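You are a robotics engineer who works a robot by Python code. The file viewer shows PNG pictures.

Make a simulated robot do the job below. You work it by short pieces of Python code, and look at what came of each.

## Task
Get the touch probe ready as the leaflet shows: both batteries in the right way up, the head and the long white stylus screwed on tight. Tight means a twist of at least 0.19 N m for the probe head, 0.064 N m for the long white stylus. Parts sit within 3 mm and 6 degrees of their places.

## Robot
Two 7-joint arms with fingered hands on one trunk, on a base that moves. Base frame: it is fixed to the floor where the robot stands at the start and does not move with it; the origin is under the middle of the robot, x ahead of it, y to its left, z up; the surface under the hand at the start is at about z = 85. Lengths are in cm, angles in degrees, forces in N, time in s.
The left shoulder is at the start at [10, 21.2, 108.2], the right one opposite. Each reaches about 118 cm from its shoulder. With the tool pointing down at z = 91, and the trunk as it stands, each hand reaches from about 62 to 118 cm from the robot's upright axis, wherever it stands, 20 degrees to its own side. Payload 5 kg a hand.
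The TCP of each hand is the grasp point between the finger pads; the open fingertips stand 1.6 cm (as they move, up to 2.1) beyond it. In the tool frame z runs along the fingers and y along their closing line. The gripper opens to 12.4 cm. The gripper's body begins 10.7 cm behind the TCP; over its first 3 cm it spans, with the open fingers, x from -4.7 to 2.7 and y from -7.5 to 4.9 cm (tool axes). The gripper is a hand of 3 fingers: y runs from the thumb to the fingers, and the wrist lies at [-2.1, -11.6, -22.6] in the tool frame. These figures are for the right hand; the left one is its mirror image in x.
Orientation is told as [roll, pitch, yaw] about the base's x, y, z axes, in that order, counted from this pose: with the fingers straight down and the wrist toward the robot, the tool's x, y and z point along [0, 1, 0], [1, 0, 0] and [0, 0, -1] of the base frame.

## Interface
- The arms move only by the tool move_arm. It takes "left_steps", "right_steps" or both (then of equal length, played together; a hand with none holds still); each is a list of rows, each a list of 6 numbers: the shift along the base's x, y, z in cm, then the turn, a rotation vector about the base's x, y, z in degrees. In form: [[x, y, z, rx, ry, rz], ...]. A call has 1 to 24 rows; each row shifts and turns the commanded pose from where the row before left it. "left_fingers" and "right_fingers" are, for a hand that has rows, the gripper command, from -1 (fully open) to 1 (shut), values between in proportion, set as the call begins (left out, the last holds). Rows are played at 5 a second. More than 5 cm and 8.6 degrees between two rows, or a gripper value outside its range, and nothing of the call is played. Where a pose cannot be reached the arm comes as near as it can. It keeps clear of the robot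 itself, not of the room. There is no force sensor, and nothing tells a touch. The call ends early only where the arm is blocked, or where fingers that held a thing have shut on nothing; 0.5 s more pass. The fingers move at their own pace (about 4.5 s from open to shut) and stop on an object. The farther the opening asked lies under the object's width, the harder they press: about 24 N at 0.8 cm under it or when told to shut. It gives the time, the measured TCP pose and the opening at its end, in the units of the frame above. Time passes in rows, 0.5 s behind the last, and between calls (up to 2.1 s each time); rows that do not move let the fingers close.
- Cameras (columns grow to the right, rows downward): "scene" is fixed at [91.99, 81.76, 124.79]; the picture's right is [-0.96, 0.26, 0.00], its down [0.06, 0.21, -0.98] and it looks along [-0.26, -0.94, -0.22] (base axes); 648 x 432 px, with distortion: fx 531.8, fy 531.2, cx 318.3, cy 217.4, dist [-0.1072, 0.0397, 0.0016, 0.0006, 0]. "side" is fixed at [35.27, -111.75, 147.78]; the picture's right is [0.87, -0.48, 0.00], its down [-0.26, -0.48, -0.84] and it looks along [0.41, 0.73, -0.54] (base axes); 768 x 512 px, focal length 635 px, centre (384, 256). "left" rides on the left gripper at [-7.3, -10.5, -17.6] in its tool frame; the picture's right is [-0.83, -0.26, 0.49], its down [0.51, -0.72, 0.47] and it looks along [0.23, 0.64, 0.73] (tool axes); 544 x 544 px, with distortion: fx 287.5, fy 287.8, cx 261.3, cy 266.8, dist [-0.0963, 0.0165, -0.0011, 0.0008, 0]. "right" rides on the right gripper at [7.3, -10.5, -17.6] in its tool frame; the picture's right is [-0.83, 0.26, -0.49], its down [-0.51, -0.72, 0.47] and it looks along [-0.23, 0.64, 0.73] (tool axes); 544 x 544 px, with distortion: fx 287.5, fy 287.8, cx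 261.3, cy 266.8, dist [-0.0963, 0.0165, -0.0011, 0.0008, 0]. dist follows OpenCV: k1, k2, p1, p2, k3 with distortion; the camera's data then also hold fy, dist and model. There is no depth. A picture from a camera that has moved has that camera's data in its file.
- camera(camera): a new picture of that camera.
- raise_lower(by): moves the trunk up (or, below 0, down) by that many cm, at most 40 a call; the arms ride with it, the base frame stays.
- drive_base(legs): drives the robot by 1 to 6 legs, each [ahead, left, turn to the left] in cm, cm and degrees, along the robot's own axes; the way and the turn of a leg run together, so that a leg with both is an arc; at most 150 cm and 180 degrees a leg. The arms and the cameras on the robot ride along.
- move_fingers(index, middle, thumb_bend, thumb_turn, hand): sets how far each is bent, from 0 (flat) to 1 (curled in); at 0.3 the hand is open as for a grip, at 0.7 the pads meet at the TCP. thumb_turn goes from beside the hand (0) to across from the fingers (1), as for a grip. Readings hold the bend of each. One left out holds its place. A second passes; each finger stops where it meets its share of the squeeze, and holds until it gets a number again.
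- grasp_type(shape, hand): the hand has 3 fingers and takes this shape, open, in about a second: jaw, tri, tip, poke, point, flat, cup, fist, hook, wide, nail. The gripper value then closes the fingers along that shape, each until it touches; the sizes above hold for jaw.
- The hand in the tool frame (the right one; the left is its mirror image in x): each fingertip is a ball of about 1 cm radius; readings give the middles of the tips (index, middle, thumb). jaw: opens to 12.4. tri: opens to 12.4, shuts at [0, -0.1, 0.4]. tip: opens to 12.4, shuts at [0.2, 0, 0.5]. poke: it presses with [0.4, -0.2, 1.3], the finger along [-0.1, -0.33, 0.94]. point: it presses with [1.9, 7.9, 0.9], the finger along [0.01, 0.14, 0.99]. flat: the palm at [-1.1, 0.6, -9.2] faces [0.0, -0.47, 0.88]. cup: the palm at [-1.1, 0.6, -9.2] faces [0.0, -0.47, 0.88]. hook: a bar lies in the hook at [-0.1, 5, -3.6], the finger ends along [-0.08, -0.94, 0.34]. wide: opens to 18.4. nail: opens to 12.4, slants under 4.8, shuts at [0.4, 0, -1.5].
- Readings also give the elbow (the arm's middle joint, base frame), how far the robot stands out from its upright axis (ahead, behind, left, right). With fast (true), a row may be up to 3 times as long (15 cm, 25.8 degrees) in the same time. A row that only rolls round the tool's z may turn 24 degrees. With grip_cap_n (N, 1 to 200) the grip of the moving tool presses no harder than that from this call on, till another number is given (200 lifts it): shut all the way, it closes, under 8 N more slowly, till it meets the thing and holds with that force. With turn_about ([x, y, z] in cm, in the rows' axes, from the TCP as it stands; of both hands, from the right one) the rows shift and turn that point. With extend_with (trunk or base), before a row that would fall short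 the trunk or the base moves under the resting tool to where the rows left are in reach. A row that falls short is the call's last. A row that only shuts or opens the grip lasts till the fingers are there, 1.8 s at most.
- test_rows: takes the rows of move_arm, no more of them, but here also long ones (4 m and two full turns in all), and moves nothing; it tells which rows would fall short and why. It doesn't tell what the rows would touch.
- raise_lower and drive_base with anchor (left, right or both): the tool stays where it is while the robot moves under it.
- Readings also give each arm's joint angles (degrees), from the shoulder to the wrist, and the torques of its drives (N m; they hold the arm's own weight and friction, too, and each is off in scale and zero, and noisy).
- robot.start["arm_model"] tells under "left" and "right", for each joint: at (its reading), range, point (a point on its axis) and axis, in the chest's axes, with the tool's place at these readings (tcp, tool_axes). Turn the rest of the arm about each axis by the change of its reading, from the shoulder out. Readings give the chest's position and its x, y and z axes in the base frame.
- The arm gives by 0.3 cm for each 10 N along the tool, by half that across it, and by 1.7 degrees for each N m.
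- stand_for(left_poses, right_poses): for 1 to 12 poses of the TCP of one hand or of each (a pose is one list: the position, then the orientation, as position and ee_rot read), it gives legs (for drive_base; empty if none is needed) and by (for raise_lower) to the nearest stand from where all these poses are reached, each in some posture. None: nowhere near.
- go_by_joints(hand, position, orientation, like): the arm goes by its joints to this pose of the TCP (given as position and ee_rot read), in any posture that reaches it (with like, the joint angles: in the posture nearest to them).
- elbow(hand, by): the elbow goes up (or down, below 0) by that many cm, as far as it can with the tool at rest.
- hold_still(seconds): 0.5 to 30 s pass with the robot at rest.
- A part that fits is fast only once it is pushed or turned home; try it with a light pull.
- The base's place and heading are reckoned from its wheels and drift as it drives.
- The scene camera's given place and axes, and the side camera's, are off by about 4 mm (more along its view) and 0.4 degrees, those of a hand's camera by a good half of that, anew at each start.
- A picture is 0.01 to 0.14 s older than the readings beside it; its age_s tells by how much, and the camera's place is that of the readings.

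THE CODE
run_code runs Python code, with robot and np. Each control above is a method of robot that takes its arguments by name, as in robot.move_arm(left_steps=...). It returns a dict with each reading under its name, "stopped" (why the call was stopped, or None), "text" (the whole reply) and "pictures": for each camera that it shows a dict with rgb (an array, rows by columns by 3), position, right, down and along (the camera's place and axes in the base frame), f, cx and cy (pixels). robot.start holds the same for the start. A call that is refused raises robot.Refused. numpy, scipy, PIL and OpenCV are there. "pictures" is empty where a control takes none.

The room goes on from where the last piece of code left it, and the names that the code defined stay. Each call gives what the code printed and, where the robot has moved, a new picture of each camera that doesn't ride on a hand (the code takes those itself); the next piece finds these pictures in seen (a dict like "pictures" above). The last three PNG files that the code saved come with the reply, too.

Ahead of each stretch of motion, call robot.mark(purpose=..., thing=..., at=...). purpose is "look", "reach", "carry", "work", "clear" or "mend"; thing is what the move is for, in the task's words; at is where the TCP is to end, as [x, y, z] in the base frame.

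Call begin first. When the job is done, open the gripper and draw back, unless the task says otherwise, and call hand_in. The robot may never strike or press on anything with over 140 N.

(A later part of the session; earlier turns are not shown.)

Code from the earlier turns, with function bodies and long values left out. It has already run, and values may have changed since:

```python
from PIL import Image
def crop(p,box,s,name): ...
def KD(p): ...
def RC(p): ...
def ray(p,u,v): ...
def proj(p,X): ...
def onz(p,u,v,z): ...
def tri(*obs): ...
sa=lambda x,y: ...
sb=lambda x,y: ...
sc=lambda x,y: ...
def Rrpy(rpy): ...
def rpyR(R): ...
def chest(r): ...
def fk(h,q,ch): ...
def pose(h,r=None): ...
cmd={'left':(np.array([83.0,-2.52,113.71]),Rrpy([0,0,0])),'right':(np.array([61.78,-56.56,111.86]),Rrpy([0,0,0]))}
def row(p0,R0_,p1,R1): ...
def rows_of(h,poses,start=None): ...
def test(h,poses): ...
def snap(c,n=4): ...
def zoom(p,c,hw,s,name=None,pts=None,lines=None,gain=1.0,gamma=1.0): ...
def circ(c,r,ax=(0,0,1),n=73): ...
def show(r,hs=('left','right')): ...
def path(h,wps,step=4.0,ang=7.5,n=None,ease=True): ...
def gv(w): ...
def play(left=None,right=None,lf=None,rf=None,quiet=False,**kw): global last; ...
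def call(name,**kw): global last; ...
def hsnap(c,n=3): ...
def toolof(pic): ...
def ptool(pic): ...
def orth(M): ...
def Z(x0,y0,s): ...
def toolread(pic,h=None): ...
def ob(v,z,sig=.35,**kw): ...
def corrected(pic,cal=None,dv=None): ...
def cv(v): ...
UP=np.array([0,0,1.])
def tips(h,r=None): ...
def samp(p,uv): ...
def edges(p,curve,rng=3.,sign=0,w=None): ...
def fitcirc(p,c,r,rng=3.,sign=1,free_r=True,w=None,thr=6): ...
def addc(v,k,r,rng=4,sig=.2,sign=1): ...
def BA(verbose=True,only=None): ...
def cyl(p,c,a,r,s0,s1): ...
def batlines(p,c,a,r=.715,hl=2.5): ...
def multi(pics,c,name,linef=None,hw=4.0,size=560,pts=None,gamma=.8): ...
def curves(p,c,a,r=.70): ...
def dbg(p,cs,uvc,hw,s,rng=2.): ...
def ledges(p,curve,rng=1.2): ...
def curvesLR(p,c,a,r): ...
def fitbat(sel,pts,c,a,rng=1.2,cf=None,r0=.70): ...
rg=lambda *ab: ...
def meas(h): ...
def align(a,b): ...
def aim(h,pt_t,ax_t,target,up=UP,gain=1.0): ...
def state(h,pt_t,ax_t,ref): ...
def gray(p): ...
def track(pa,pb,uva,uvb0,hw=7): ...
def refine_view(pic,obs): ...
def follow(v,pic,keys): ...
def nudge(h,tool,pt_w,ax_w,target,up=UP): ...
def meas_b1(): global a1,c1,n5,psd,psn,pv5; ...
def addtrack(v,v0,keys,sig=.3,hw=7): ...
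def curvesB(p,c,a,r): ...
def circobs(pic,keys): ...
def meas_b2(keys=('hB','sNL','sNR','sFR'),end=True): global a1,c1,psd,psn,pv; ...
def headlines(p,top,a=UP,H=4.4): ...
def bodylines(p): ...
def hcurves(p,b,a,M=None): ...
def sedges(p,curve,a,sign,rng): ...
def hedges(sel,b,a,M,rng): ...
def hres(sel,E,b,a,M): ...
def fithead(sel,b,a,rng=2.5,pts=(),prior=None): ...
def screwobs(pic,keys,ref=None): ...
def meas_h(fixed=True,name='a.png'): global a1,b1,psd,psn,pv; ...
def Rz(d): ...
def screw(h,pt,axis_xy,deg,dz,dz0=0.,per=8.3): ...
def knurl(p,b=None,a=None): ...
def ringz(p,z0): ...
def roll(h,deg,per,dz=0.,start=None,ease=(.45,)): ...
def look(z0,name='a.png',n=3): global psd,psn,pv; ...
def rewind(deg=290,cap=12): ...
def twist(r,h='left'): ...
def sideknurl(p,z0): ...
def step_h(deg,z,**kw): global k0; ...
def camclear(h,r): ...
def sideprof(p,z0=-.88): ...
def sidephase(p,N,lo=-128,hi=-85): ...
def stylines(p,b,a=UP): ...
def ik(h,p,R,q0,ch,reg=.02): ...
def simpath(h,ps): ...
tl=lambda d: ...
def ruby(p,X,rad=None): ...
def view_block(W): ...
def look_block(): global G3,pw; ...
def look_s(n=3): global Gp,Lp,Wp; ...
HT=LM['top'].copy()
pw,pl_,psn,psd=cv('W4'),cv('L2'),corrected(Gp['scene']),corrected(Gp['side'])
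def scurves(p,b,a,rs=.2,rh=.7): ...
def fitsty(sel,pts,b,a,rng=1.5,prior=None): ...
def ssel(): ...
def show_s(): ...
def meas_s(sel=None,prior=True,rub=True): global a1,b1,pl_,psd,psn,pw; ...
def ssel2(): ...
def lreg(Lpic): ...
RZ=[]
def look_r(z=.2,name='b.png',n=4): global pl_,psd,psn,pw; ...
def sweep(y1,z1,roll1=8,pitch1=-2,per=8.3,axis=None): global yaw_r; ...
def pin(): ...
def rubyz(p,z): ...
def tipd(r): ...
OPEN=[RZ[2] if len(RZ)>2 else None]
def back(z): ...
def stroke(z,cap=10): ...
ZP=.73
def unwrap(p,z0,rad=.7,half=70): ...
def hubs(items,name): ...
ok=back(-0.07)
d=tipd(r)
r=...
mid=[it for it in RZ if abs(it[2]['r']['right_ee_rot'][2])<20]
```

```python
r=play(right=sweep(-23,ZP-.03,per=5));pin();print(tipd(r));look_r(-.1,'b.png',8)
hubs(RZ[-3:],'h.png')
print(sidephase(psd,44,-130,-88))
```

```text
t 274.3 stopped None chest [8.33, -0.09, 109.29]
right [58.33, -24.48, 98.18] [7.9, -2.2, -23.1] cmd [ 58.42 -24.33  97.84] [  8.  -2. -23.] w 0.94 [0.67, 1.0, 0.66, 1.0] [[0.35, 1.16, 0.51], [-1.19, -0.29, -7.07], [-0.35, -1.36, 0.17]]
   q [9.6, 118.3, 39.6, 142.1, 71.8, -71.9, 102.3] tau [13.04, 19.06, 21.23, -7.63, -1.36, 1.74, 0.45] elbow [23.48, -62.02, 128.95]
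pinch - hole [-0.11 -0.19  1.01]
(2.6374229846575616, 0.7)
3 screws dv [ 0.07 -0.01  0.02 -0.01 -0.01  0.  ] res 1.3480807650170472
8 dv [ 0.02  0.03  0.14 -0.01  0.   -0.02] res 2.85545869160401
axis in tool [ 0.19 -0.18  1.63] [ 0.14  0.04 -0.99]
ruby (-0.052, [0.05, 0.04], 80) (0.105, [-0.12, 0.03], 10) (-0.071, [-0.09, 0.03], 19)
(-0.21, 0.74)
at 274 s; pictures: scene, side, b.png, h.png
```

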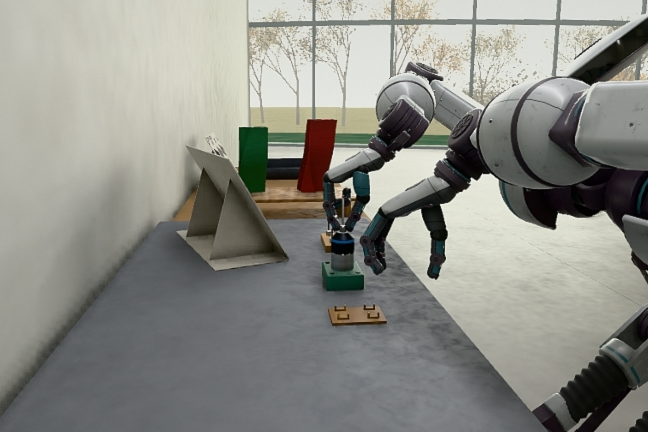

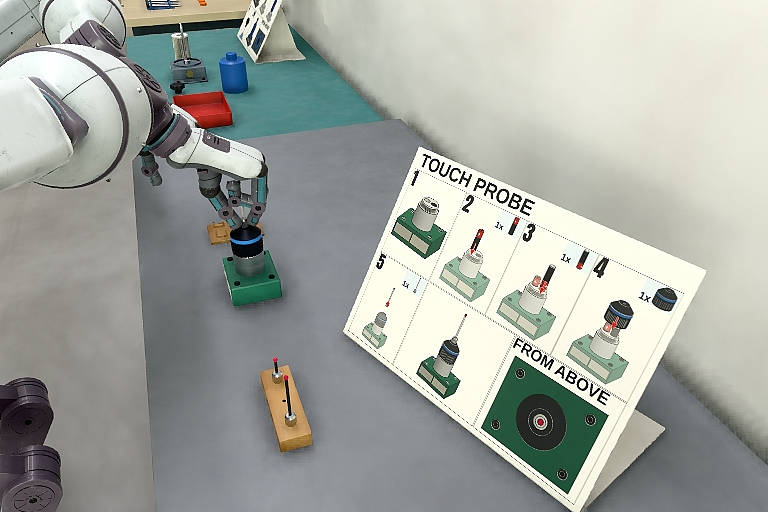

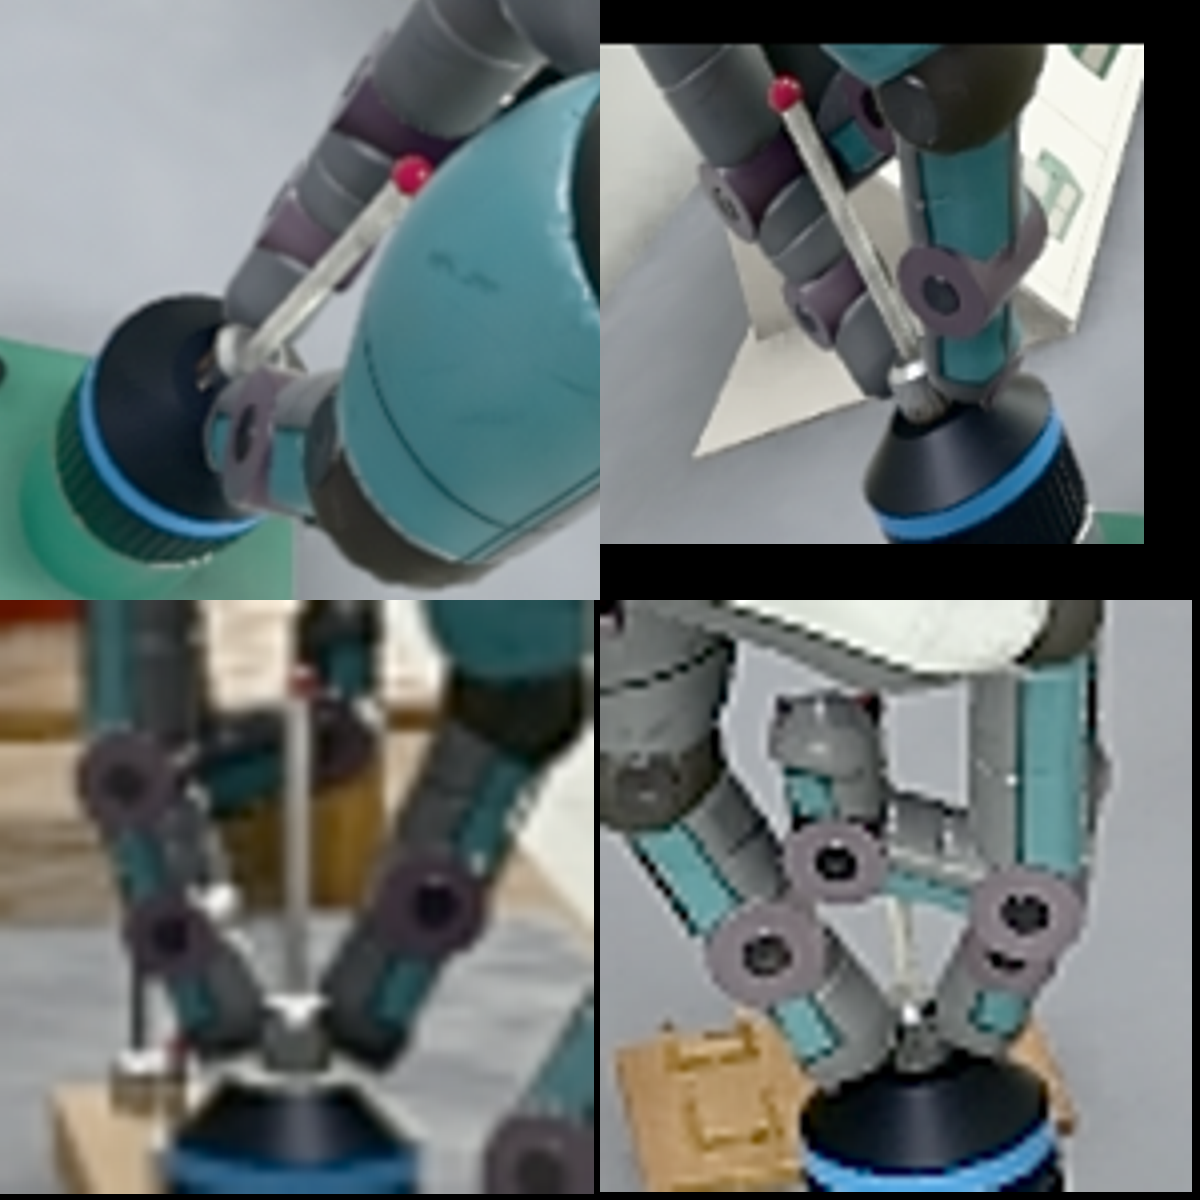

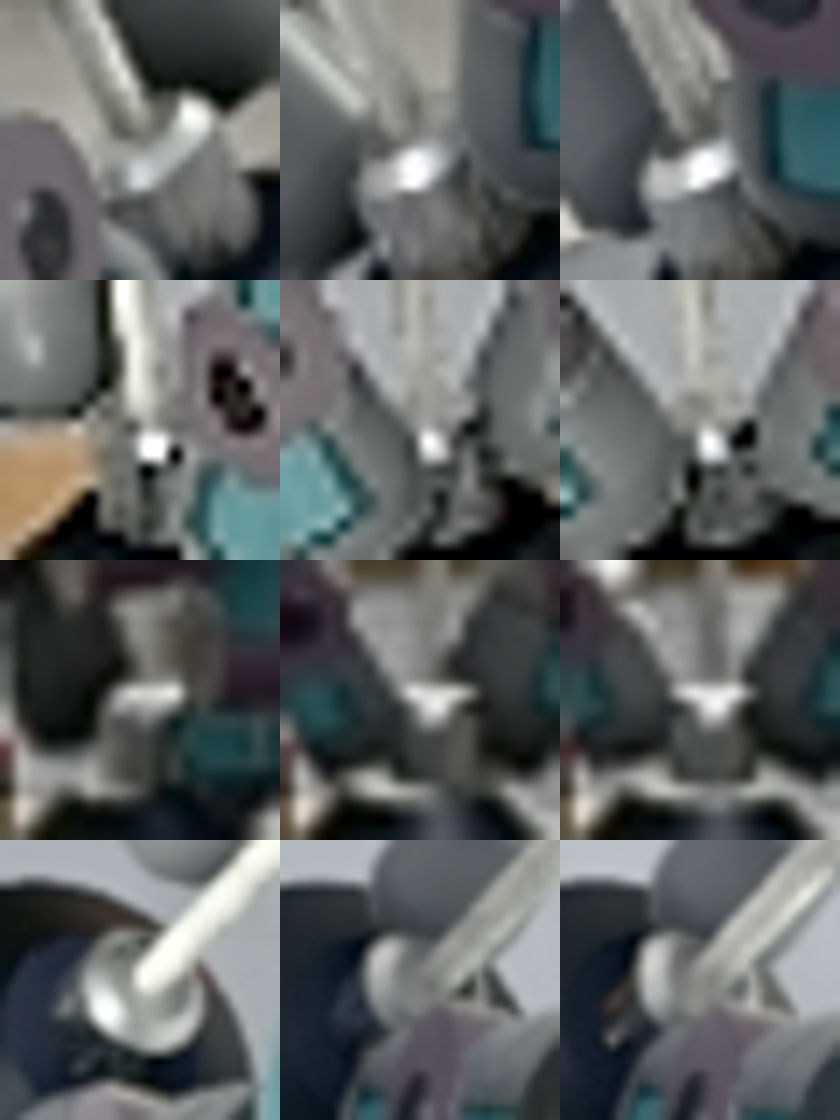

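```python
reps={}
def walk(o,dep=0):
    if dep>4: return
    if isinstance(o,dict):
        if 'time_s' in o and 'left_fingertips' in o: reps[o['time_s']]=o;return
        for k,v in o.items():
            if isinstance(v,(dict,list,tuple)): walk(v,dep+1)
    elif isinstance(o,(list,tuple)) and len(o)<2000:
        for v in o:
            if isinstance(v,(dict,list,tuple)): walk(v,dep+1)
for k,v in list(globals().items()):
    if k not in('reps','__builtins__') and isinstance(v,(dict,list,tuple)): walk(v)
print(len(reps))
for t in sorted(reps):
    o=reps[t]
    lp=np.array(o['left_position']);rp=np.array(o['right_position'])
    if np.linalg.norm(lp[:2]-HT[:2])<2:
        f=np.array(o['left_fingertips']);print('L',t,o['left_ee_rot'][2],o['left_width'],f[0].tolist(),f[2].tolist(),o['left_joint torques'][4:])
    if np.linalg.norm(rp[:2]-HT[:2])<2 and t>130:
        f=np.array(o['right_fingertips']);print('R',t,o['right_ee_rot'][2],o['right_width'],f[0].tolist(),f[2].tolist(),o['right_joint torques'][4:])
```

```text
104
L 12.0 -9.2 0.92 [-0.29, 1.08, 0.51] [-0.09, -1.8, 0.36] [-1.26, 1.19, 0.0]
L 13.0 -9.4 0.95 [-0.34, 1.22, 0.57] [-0.09, -1.8, 0.36] [-1.29, 1.17, -0.07]
L 13.4 -9.2 0.95 [-0.34, 1.22, 0.57] [-0.09, -1.8, 0.36] [-1.21, 1.09, -0.07]
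L 14.4 -9.3 0.95 [-0.34, 1.22, 0.57] [-0.09, -1.8, 0.36] [-1.25, 1.21, -0.14]
L 15.3 -9.3 0.95 [-0.34, 1.22, 0.57] [-0.09, -1.8, 0.36] [-1.42, 0.78, -0.06]
L 17.0 -9.2 3.14 [-0.08, 2.35, 0.55] [-0.02, -2.48, 0.29] [-1.19, 1.05, -0.14]
L 27.8 -9.3 0.92 [-0.32, 1.3, 0.55] [-0.23, -1.73, 0.33] [-1.09, -0.89, 0.09]
L 29.1 -9.2 0.92 [-0.32, 1.3, 0.55] [-0.23, -1.73, 0.33] [-1.13, -1.03, 0.1]
L 30.3 -9.2 0.92 [-0.32, 1.3, 0.55] [-0.23, -1.73, 0.33] [-1.29, -0.96, 0.11]
L 31.1 -9.2 0.92 [-0.32, 1.3, 0.55] [-0.23, -1.73, 0.33] [-1.0, -0.76, 0.1]
L 32.5 -9.2 2.71 [-0.17, 2.48, 0.63] [-0.01, -2.63, 0.37] [-1.13, -1.06, 0.06]
L 51.6 50.1 3.92 [-1.27, 2.59, 0.5] [-0.01, -3.63, 0.37] [-0.94, -1.07, 0.13]
L 53.1 50.0 3.92 [-1.27, 2.59, 0.5] [-0.01, -3.63, 0.37] [-0.87, -1.07, 0.12]
L 54.4 50.0 3.86 [-1.32, 2.52, 0.47] [0.14, -3.57, 0.46] [-0.37, -1.1, -0.16]
L 58.1 -69.6 3.93 [-1.26, 2.44, 0.49] [-0.14, -3.59, 0.41] [-0.28, 0.58, 0.0]
L 62.6 140.2 4.1 [-1.26, 2.44, 0.49] [-0.03, -3.67, 0.36] [0.27, -0.76, 0.06]
L 64.1 140.1 6.98 [-1.24, 4.39, 0.45] [0.05, -4.75, 0.41] [0.6, -1.0, -0.04]
L 68.4 60.4 7.0 [-1.24, 4.39, 0.45] [-0.04, -4.62, 0.37] [-0.68, -0.97, -0.01]
L 70.2 60.2 4.18 [-1.2, 2.93, 0.46] [0.0, -3.31, 0.33] [-0.77, -0.86, 0.02]
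L 75.4 130.2 4.02 [-1.39, 2.91, 0.55] [0.0, -3.34, 0.43] [-0.21, -1.52, 0.24]
L 77.0 130.4 6.8 [-1.32, 4.29, 0.52] [0.05, -4.49, 0.4] [0.44, -1.13, 0.08]
L 81.2 60.3 6.81 [-1.32, 4.29, 0.52] [0.05, -4.49, 0.4] [-0.7, -0.99, 0.08]
L 83.0 60.2 4.19 [-1.26, 3.01, 0.54] [0.02, -3.34, 0.38] [-0.74, -1.12, 0.03]
L 88.3 130.1 4.22 [-1.16, 2.94, 0.56] [0.0, -3.41, 0.31] [0.3, -1.68, 0.11]
L 89.8 130.5 6.7 [-1.26, 4.29, 0.47] [-0.05, -4.55, 0.3] [0.39, -1.03, 0.05]
L 93.9 60.5 6.71 [-1.26, 4.29, 0.47] [-0.05, -4.55, 0.3] [-0.7, -1.16, 0.1]
L 95.9 60.3 4.15 [-1.3, 2.95, 0.48] [-0.01, -3.27, 0.29] [-0.66, -0.82, 0.04]
L 98.2 -11.2 4.08 [-1.3, 2.95, 0.48] [-0.01, -3.27, 0.29] [-0.28, 0.97, 0.14]
L 100.2 -82.0 4.07 [-1.3, 2.95, 0.48] [-0.01, -3.27, 0.29] [0.75, 1.38, 0.15]
L 102.2 -153.4 4.03 [-1.3, 2.95, 0.48] [-0.14, -3.32, 0.43] [1.0, -0.59, -0.01]
L 103.6 -179.0 4.1 [-1.27, 2.83, 0.54] [-0.31, -3.43, 0.4] [1.24, -1.96, 0.1]
L 104.9 162.0 4.04 [-1.32, 2.88, 0.51] [-0.3, -3.27, 0.42] [0.72, -0.95, -0.33]
L 106.2 141.9 3.98 [-1.4, 2.86, 0.55] [-0.3, -3.27, 0.42] [1.15, -1.31, -0.37]
L 107.9 141.3 7.68 [-1.32, 4.73, 0.45] [0.06, -4.8, 0.43] [0.5, -0.89, 0.06]
R 131.0 0.0 1.31 [0.3, 1.62, 0.53] [-0.03, -1.41, 0.33] [-0.53, 0.63, 0.16]
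R 133.8 -85.2 1.31 [0.3, 1.62, 0.53] [-0.03, -1.41, 0.33] [-0.4, -0.83, 0.0]
R 135.4 -85.0 2.9 [0.25, 2.49, 0.49] [-0.03, -2.61, 0.34] [-0.83, -0.87, 0.05]
R 140.7 100.1 2.94 [0.25, 2.49, 0.49] [-0.03, -2.61, 0.34] [1.82, 0.0, 0.28]
R 142.4 100.2 0.77 [0.28, 1.2, 0.69] [-0.01, -1.58, 0.33] [1.5, 0.19, 0.01]
R 147.7 -85.3 0.67 [0.28, 1.2, 0.69] [-0.01, -1.58, 0.33] [0.18, -0.68, 0.06]
R 149.4 -84.9 2.95 [0.21, 2.35, 0.43] [-0.02, -2.5, 0.43] [-0.8, -0.82, 0.18]
R 154.6 100.2 2.94 [0.21, 2.35, 0.43] [-0.02, -2.5, 0.43] [1.9, 0.05, 0.16]
R 156.7 100.0 1.13 [0.29, 1.2, 0.51] [-0.02, -1.7, 0.33] [1.84, 0.14, 0.13]
R 161.9 -84.9 0.85 [0.25, 1.26, 0.49] [0.05, -1.59, 0.42] [-1.57, -0.59, 0.15]
R 163.6 -84.9 3.06 [0.17, 2.39, 0.47] [0.02, -2.53, 0.43] [-0.89, -0.85, 0.15]
R 168.9 100.0 3.06 [0.17, 2.39, 0.47] [0.02, -2.53, 0.43] [1.6, 0.03, 0.11]
R 170.8 100.1 0.92 [0.27, 1.16, 0.43] [0.03, -1.69, 0.24] [1.81, 0.04, -0.06]
R 176.0 -85.1 0.61 [0.3, 1.31, 0.63] [-0.01, -1.67, 0.35] [-0.27, -0.13, -0.07]
R 177.7 -85.0 2.95 [0.23, 2.38, 0.5] [0.07, -2.42, 0.39] [-0.93, -0.86, 0.23]
R 182.9 100.4 2.95 [0.23, 2.38, 0.5] [0.07, -2.42, 0.39] [1.78, 0.23, 0.08]
R 184.8 100.2 1.16 [0.29, 1.28, 0.43] [-0.06, -1.66, 0.38] [2.24, 0.23, 0.25]
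R 190.1 -84.9 0.99 [0.29, 1.28, 0.43] [-0.06, -1.66, 0.38] [-0.38, -1.0, -0.02]
R 191.8 -85.0 2.85 [0.21, 2.34, 0.54] [-0.02, -2.57, 0.37] [-0.79, -0.8, 0.1]
R 197.1 99.9 2.75 [0.21, 2.34, 0.54] [0.09, -2.51, 0.46] [1.61, 0.39, 0.01]
R 198.8 100.1 0.83 [0.4, 1.24, 0.54] [-0.01, -1.54, 0.22] [2.45, 0.25, 0.04]
R 204.1 -84.9 0.67 [0.3, 1.31, 0.59] [0.15, -1.61, 0.24] [-1.22, -0.09, 0.15]
R 205.8 -84.8 2.76 [0.14, 2.38, 0.62] [-0.04, -2.44, 0.37] [-0.88, -0.87, 0.07]
R 211.1 100.1 2.75 [0.14, 2.38, 0.62] [-0.04, -2.44, 0.37] [1.89, 0.1, -0.01]
R 212.6 100.0 0.91 [0.4, 1.16, 0.49] [0.0, -1.69, 0.24] [2.19, 0.19, 0.13]
R 215.1 29.7 0.91 [0.39, 1.05, 0.51] [-0.13, -1.69, 0.31] [0.08, 0.96, 0.06]
R 216.4 -3.2 0.81 [0.25, 1.15, 0.51] [-0.04, -1.62, 0.29] [-0.02, 0.63, -0.02]
R 218.9 -85.2 0.95 [0.25, 1.15, 0.51] [0.13, -1.52, 0.3] [-1.25, -0.87, 0.0]
R 220.6 -85.1 2.64 [0.28, 2.45, 0.52] [0.0, -2.47, 0.37] [-0.82, -0.86, 0.01]
R 225.8 99.9 2.63 [0.28, 2.45, 0.52] [0.0, -2.47, 0.37] [1.61, 0.15, 0.21]
R 227.3 99.7 0.72 [0.23, 1.2, 0.53] [0.04, -1.59, 0.42] [2.22, 0.0, 0.17]
R 232.6 -84.8 0.74 [0.31, 1.28, 0.48] [0.26, -1.63, 0.43] [-1.05, -1.08, 0.08]
R 234.3 -84.8 2.92 [0.21, 2.38, 0.53] [-0.06, -2.51, 0.42] [-0.81, -0.77, -0.03]
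R 239.5 99.9 2.9 [0.21, 2.38, 0.53] [-0.06, -2.51, 0.42] [1.57, 0.08, 0.15]
R 241.4 99.8 0.86 [0.4, 1.19, 0.51] [0.02, -1.58, 0.3] [1.98, 0.22, 0.13]
R 246.7 -85.1 0.9 [0.31, 1.33, 0.44] [0.09, -1.65, 0.29] [-0.36, -0.94, 0.06]
R 248.4 -84.9 3.1 [0.29, 2.51, 0.48] [0.01, -2.49, 0.27] [-0.82, -0.82, 0.11]
R 253.6 100.0 3.1 [0.29, 2.51, 0.48] [0.01, -2.49, 0.27] [1.62, 0.13, 0.13]
R 255.5 99.8 1.11 [0.23, 1.34, 0.49] [-0.03, -1.72, 0.28] [1.83, 0.29, 0.19]
R 258.7 -3.4 0.96 [0.3, 1.16, 0.5] [-0.09, -1.61, 0.35] [-1.85, 0.26, 0.0]
R 261.3 -85.2 1.06 [0.3, 1.16, 0.5] [0.03, -1.64, 0.33] [0.21, -0.94, -0.03]
R 262.6 -85.0 2.96 [0.17, 2.38, 0.54] [0.07, -2.4, 0.31] [-0.99, -0.85, 0.19]
R 267.7 99.9 3.05 [0.17, 2.38, 0.54] [0.07, -2.4, 0.31] [1.84, 0.13, 0.14]
R 269.6 99.5 0.99 [0.35, 1.16, 0.51] [-0.05, -1.59, 0.3] [1.99, 0.36, 0.1]
R 272.9 -3.0 0.82 [0.35, 1.16, 0.51] [-0.4, -1.47, 0.25] [-0.51, 1.07, 0.25]
R 274.3 -23.1 0.94 [0.35, 1.16, 0.51] [-0.35, -1.36, 0.17] [-1.36, 1.74, 0.45]
at 274 s; pictures: none, as the robot has not moved
```

```python
p0,R0_=cmd['right']
end=np.array([52.,-38.,113.])
poses=[(p0+UP*z,R0_) for z in (0.6,1.9,3.7,5.7,7.7,9.6)]
a=p0+UP*9.6;b=p0+UP*14.5
for s in (.17,.34,.5,.65,.79,.9,.97,1.):
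    poses.append(((1-s)**2*a+2*s*(1-s)*b+s*s*end,R0_))
print(test('right',poses))
robot.mark(purpose='clear',thing='long white stylus',at=end.tolist())
r=play(right=[cmd['right']],rf=gv(3.6));pin();print(tipd(r))
look_r(-.07,'a.png',4)
if tipd(r)[0]>4.5 and not r['stopped']:
    r=play(right=poses)
```

```text
right every row is in reach
right fingertips at the last pose, as now bent (base frame): [[53.2, -38.1, 113.0], [50.6, -39.8, 120.2], [50.6, -37.7, 113.1]]
{'stopped': None, 'text': 'every row is in reach\nright fingertips at the last pose, as now bent (base frame): [[53.2, -38.1, 113.0], [50.6, -39.8, 120.2], [50.6, -37.7, 113.1]]', 'every row is in reach': '', 'right fingertips at the last pose, as now bent (base frame)': [[53.2, -38.1, 113.0], [50.6, -39.8, 120.2], [50.6, -37.7, 113.1]], 'pictures': {}}
t 275.9 stopped None chest [8.28, -0.02, 109.3]
right [58.33, -24.3, 98.28] [7.8, -2.0, -22.9] cmd [ 58.42 -24.33  97.84] [  8.  -2. -23.] w 3.79 [0.57, 0.94, 0.58, 1.0] [[0.03, 2.78, 0.49], [-1.29, -0.47, -5.71], [-0.02, -2.88, 0.25]]
   q [9.5, 118.6, 39.8, 142.0, 72.1, -71.9, 102.5] tau [11.86, 18.35, 19.18, -9.58, -1.41, 0.1, 0.07] elbow [23.82, -62.14, 129.11]
pinch - hole [-0.12 -0.01  1.11]
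(5.665306699552991, 0.05)
3 screws dv [ 0.03  0.04  0.01  0.01 -0.02  0.01] res 0.7369382751136784
8 dv [ 0.06 -0.02  0.09  0.   -0.   -0.05] res 3.4185927949351935
axis in tool [-0.02 -0.05  1.66] [ 0.14  0.04 -0.99]
ruby (-0.049, [0.03, 0.02], 75) (0.007, [-0.03, 0.01], 47) (-0.13, [-0.14, 0.04], 11)
t 279.1 stopped None chest [8.41, 0.06, 109.46]
right [52.19, -38.21, 113.22] [8.1, -2.2, -22.9] cmd [ 52. -38. 113.] [  8.  -2. -23.] w 3.81 [0.57, 0.93, 0.58, 1.0] [[0.03, 2.78, 0.49], [-1.31, -0.41, -5.66], [-0.02, -2.88, 0.25]]
   q [33.8, 95.7, 43.5, 134.1, 88.7, -94.4, 70.3] tau [7.33, 27.34, 18.12, -10.06, -1.24, 0.66, 0.13] elbow [12.84, -68.37, 115.25]
at 279 s; pictures: scene, side, a.png
```

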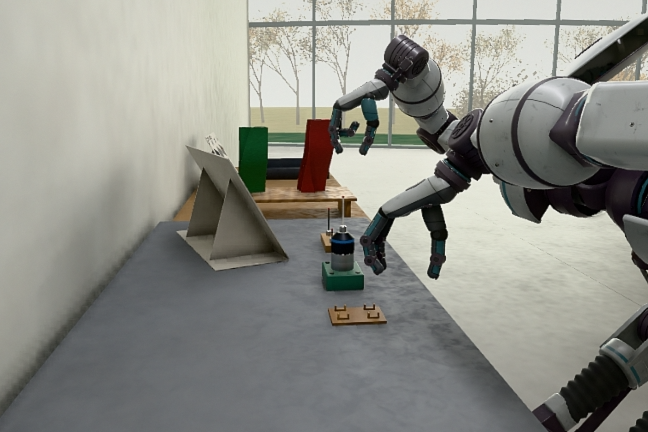

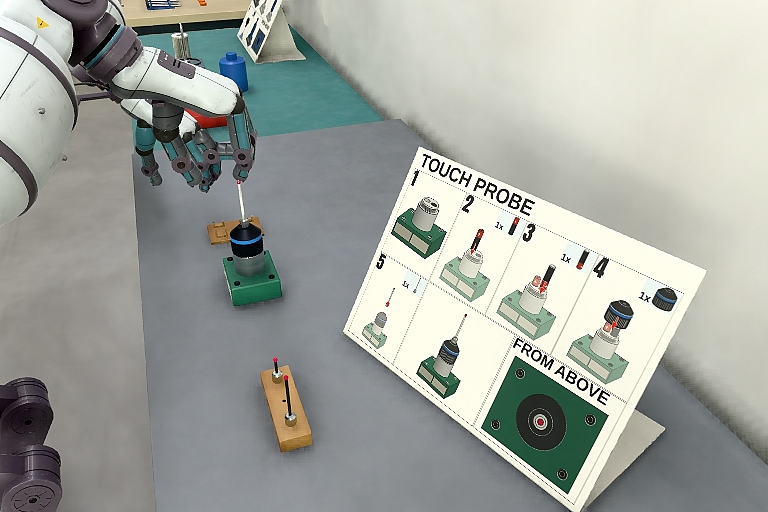

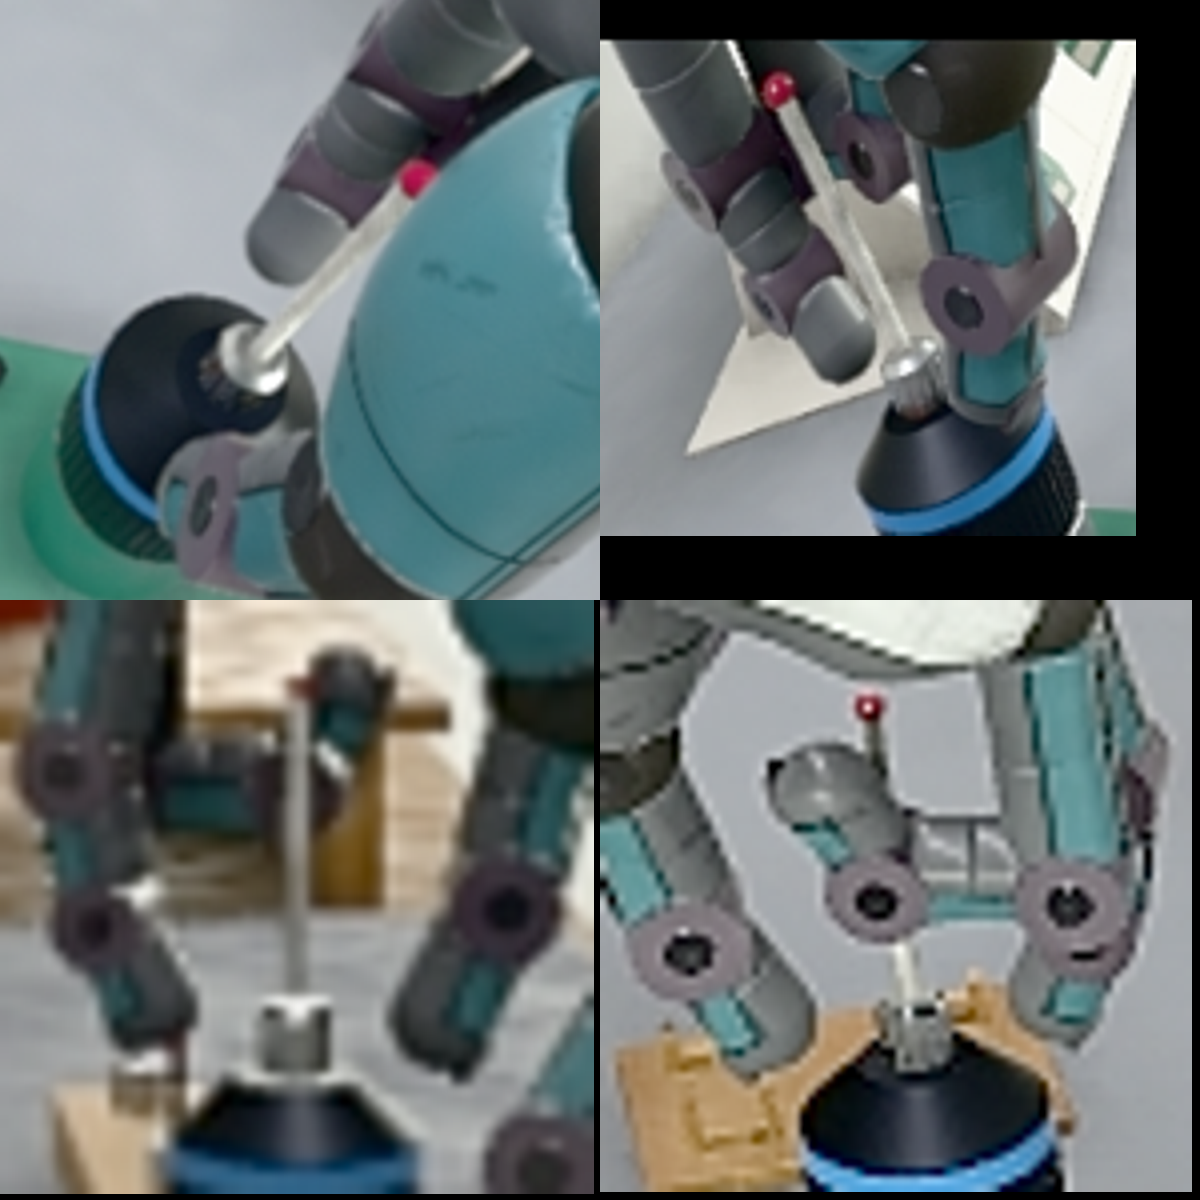

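```python
look_s(8)
pl_=lreg(Lp);psn,psd=corrected(Gp['scene']),corrected(Gp['side'])
print('ruby',rubyz(pl_,-.06),rubyz(psd,-.06),rubyz(psn,-.06))
print('head knurl',sidephase(psd,44,-130,-88))
multi([Wp,pl_,psn,psd],HT+1*UP,'fin.png',None,hw=8.5,size=600,gamma=.7)
s0=robot.start['pictures']['side']['rgb'];s1=psd['rgb']
im=np.hstack([s0[160:500,180:720],s1[160:500,180:720]])
Image.fromarray(im).resize((im.shape[1]*3//2,im.shape[0]*3//2),Image.LANCZOS).save('cmp.png')
```

```text
9 dv [ 0.02 -0.07  0.08 -0.    0.   -0.04] res 2.7122033564694448
ruby (-0.063, [0.02, 0.02], 91) (-0.048, [-0.02, 0.0], 70) (-0.12, [0.04, -0.01], 8)
head knurl (0.08, 0.62)
at 279 s; pictures: fin.png, cmp.png
```

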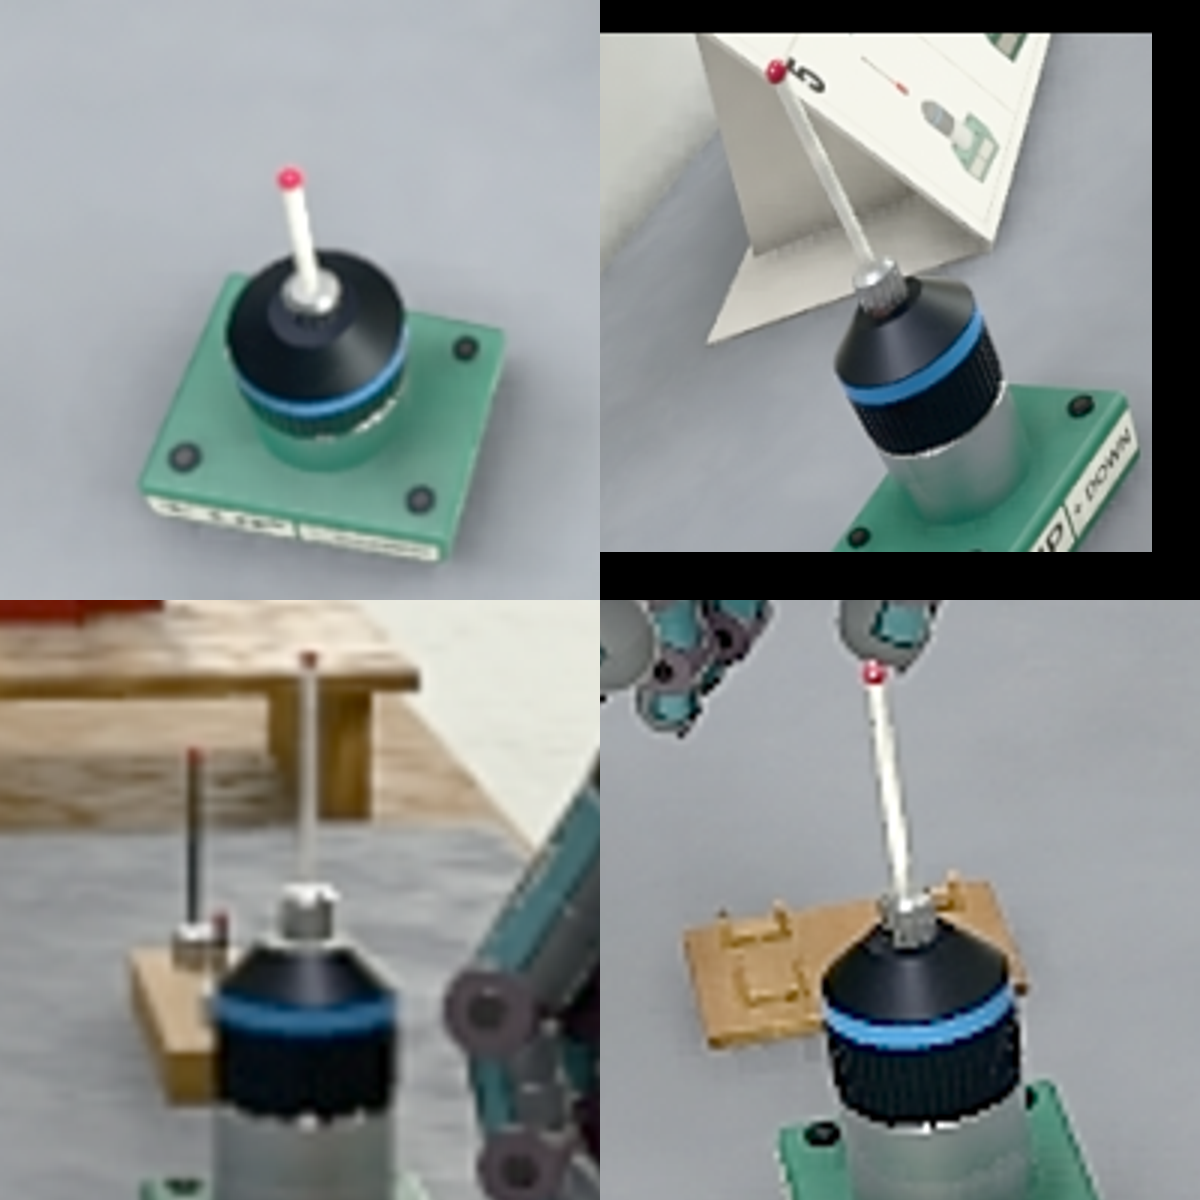

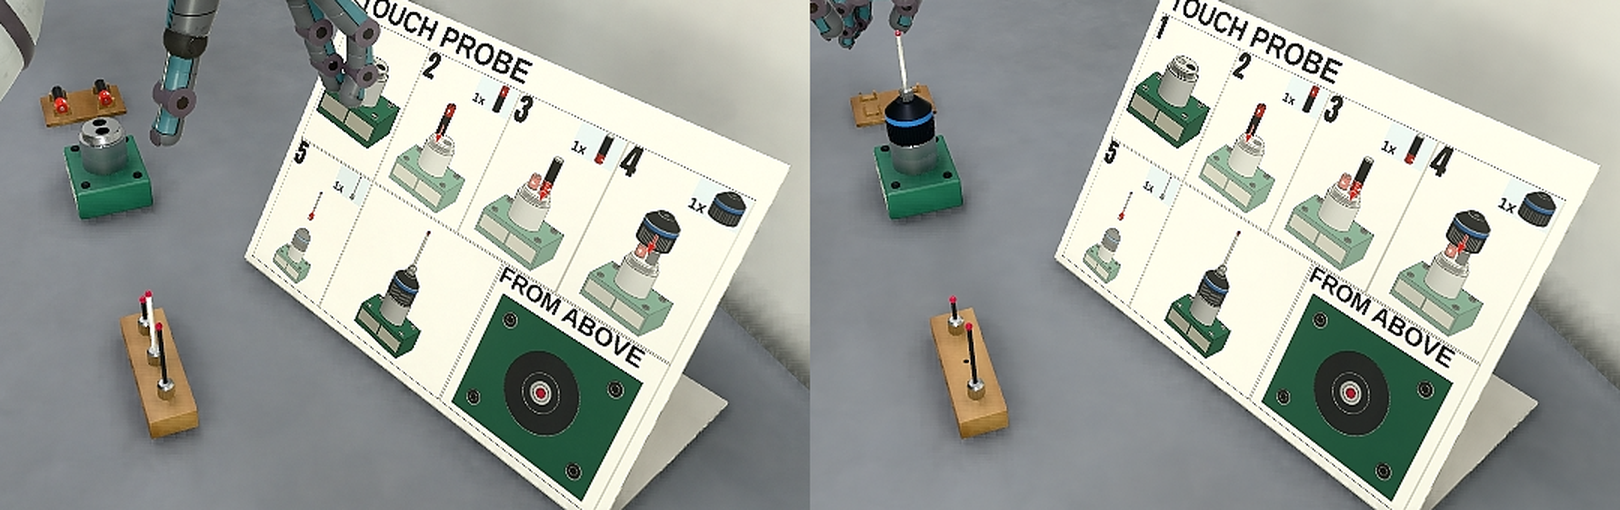

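Request:
hand_in()

```text
Handed in.
```

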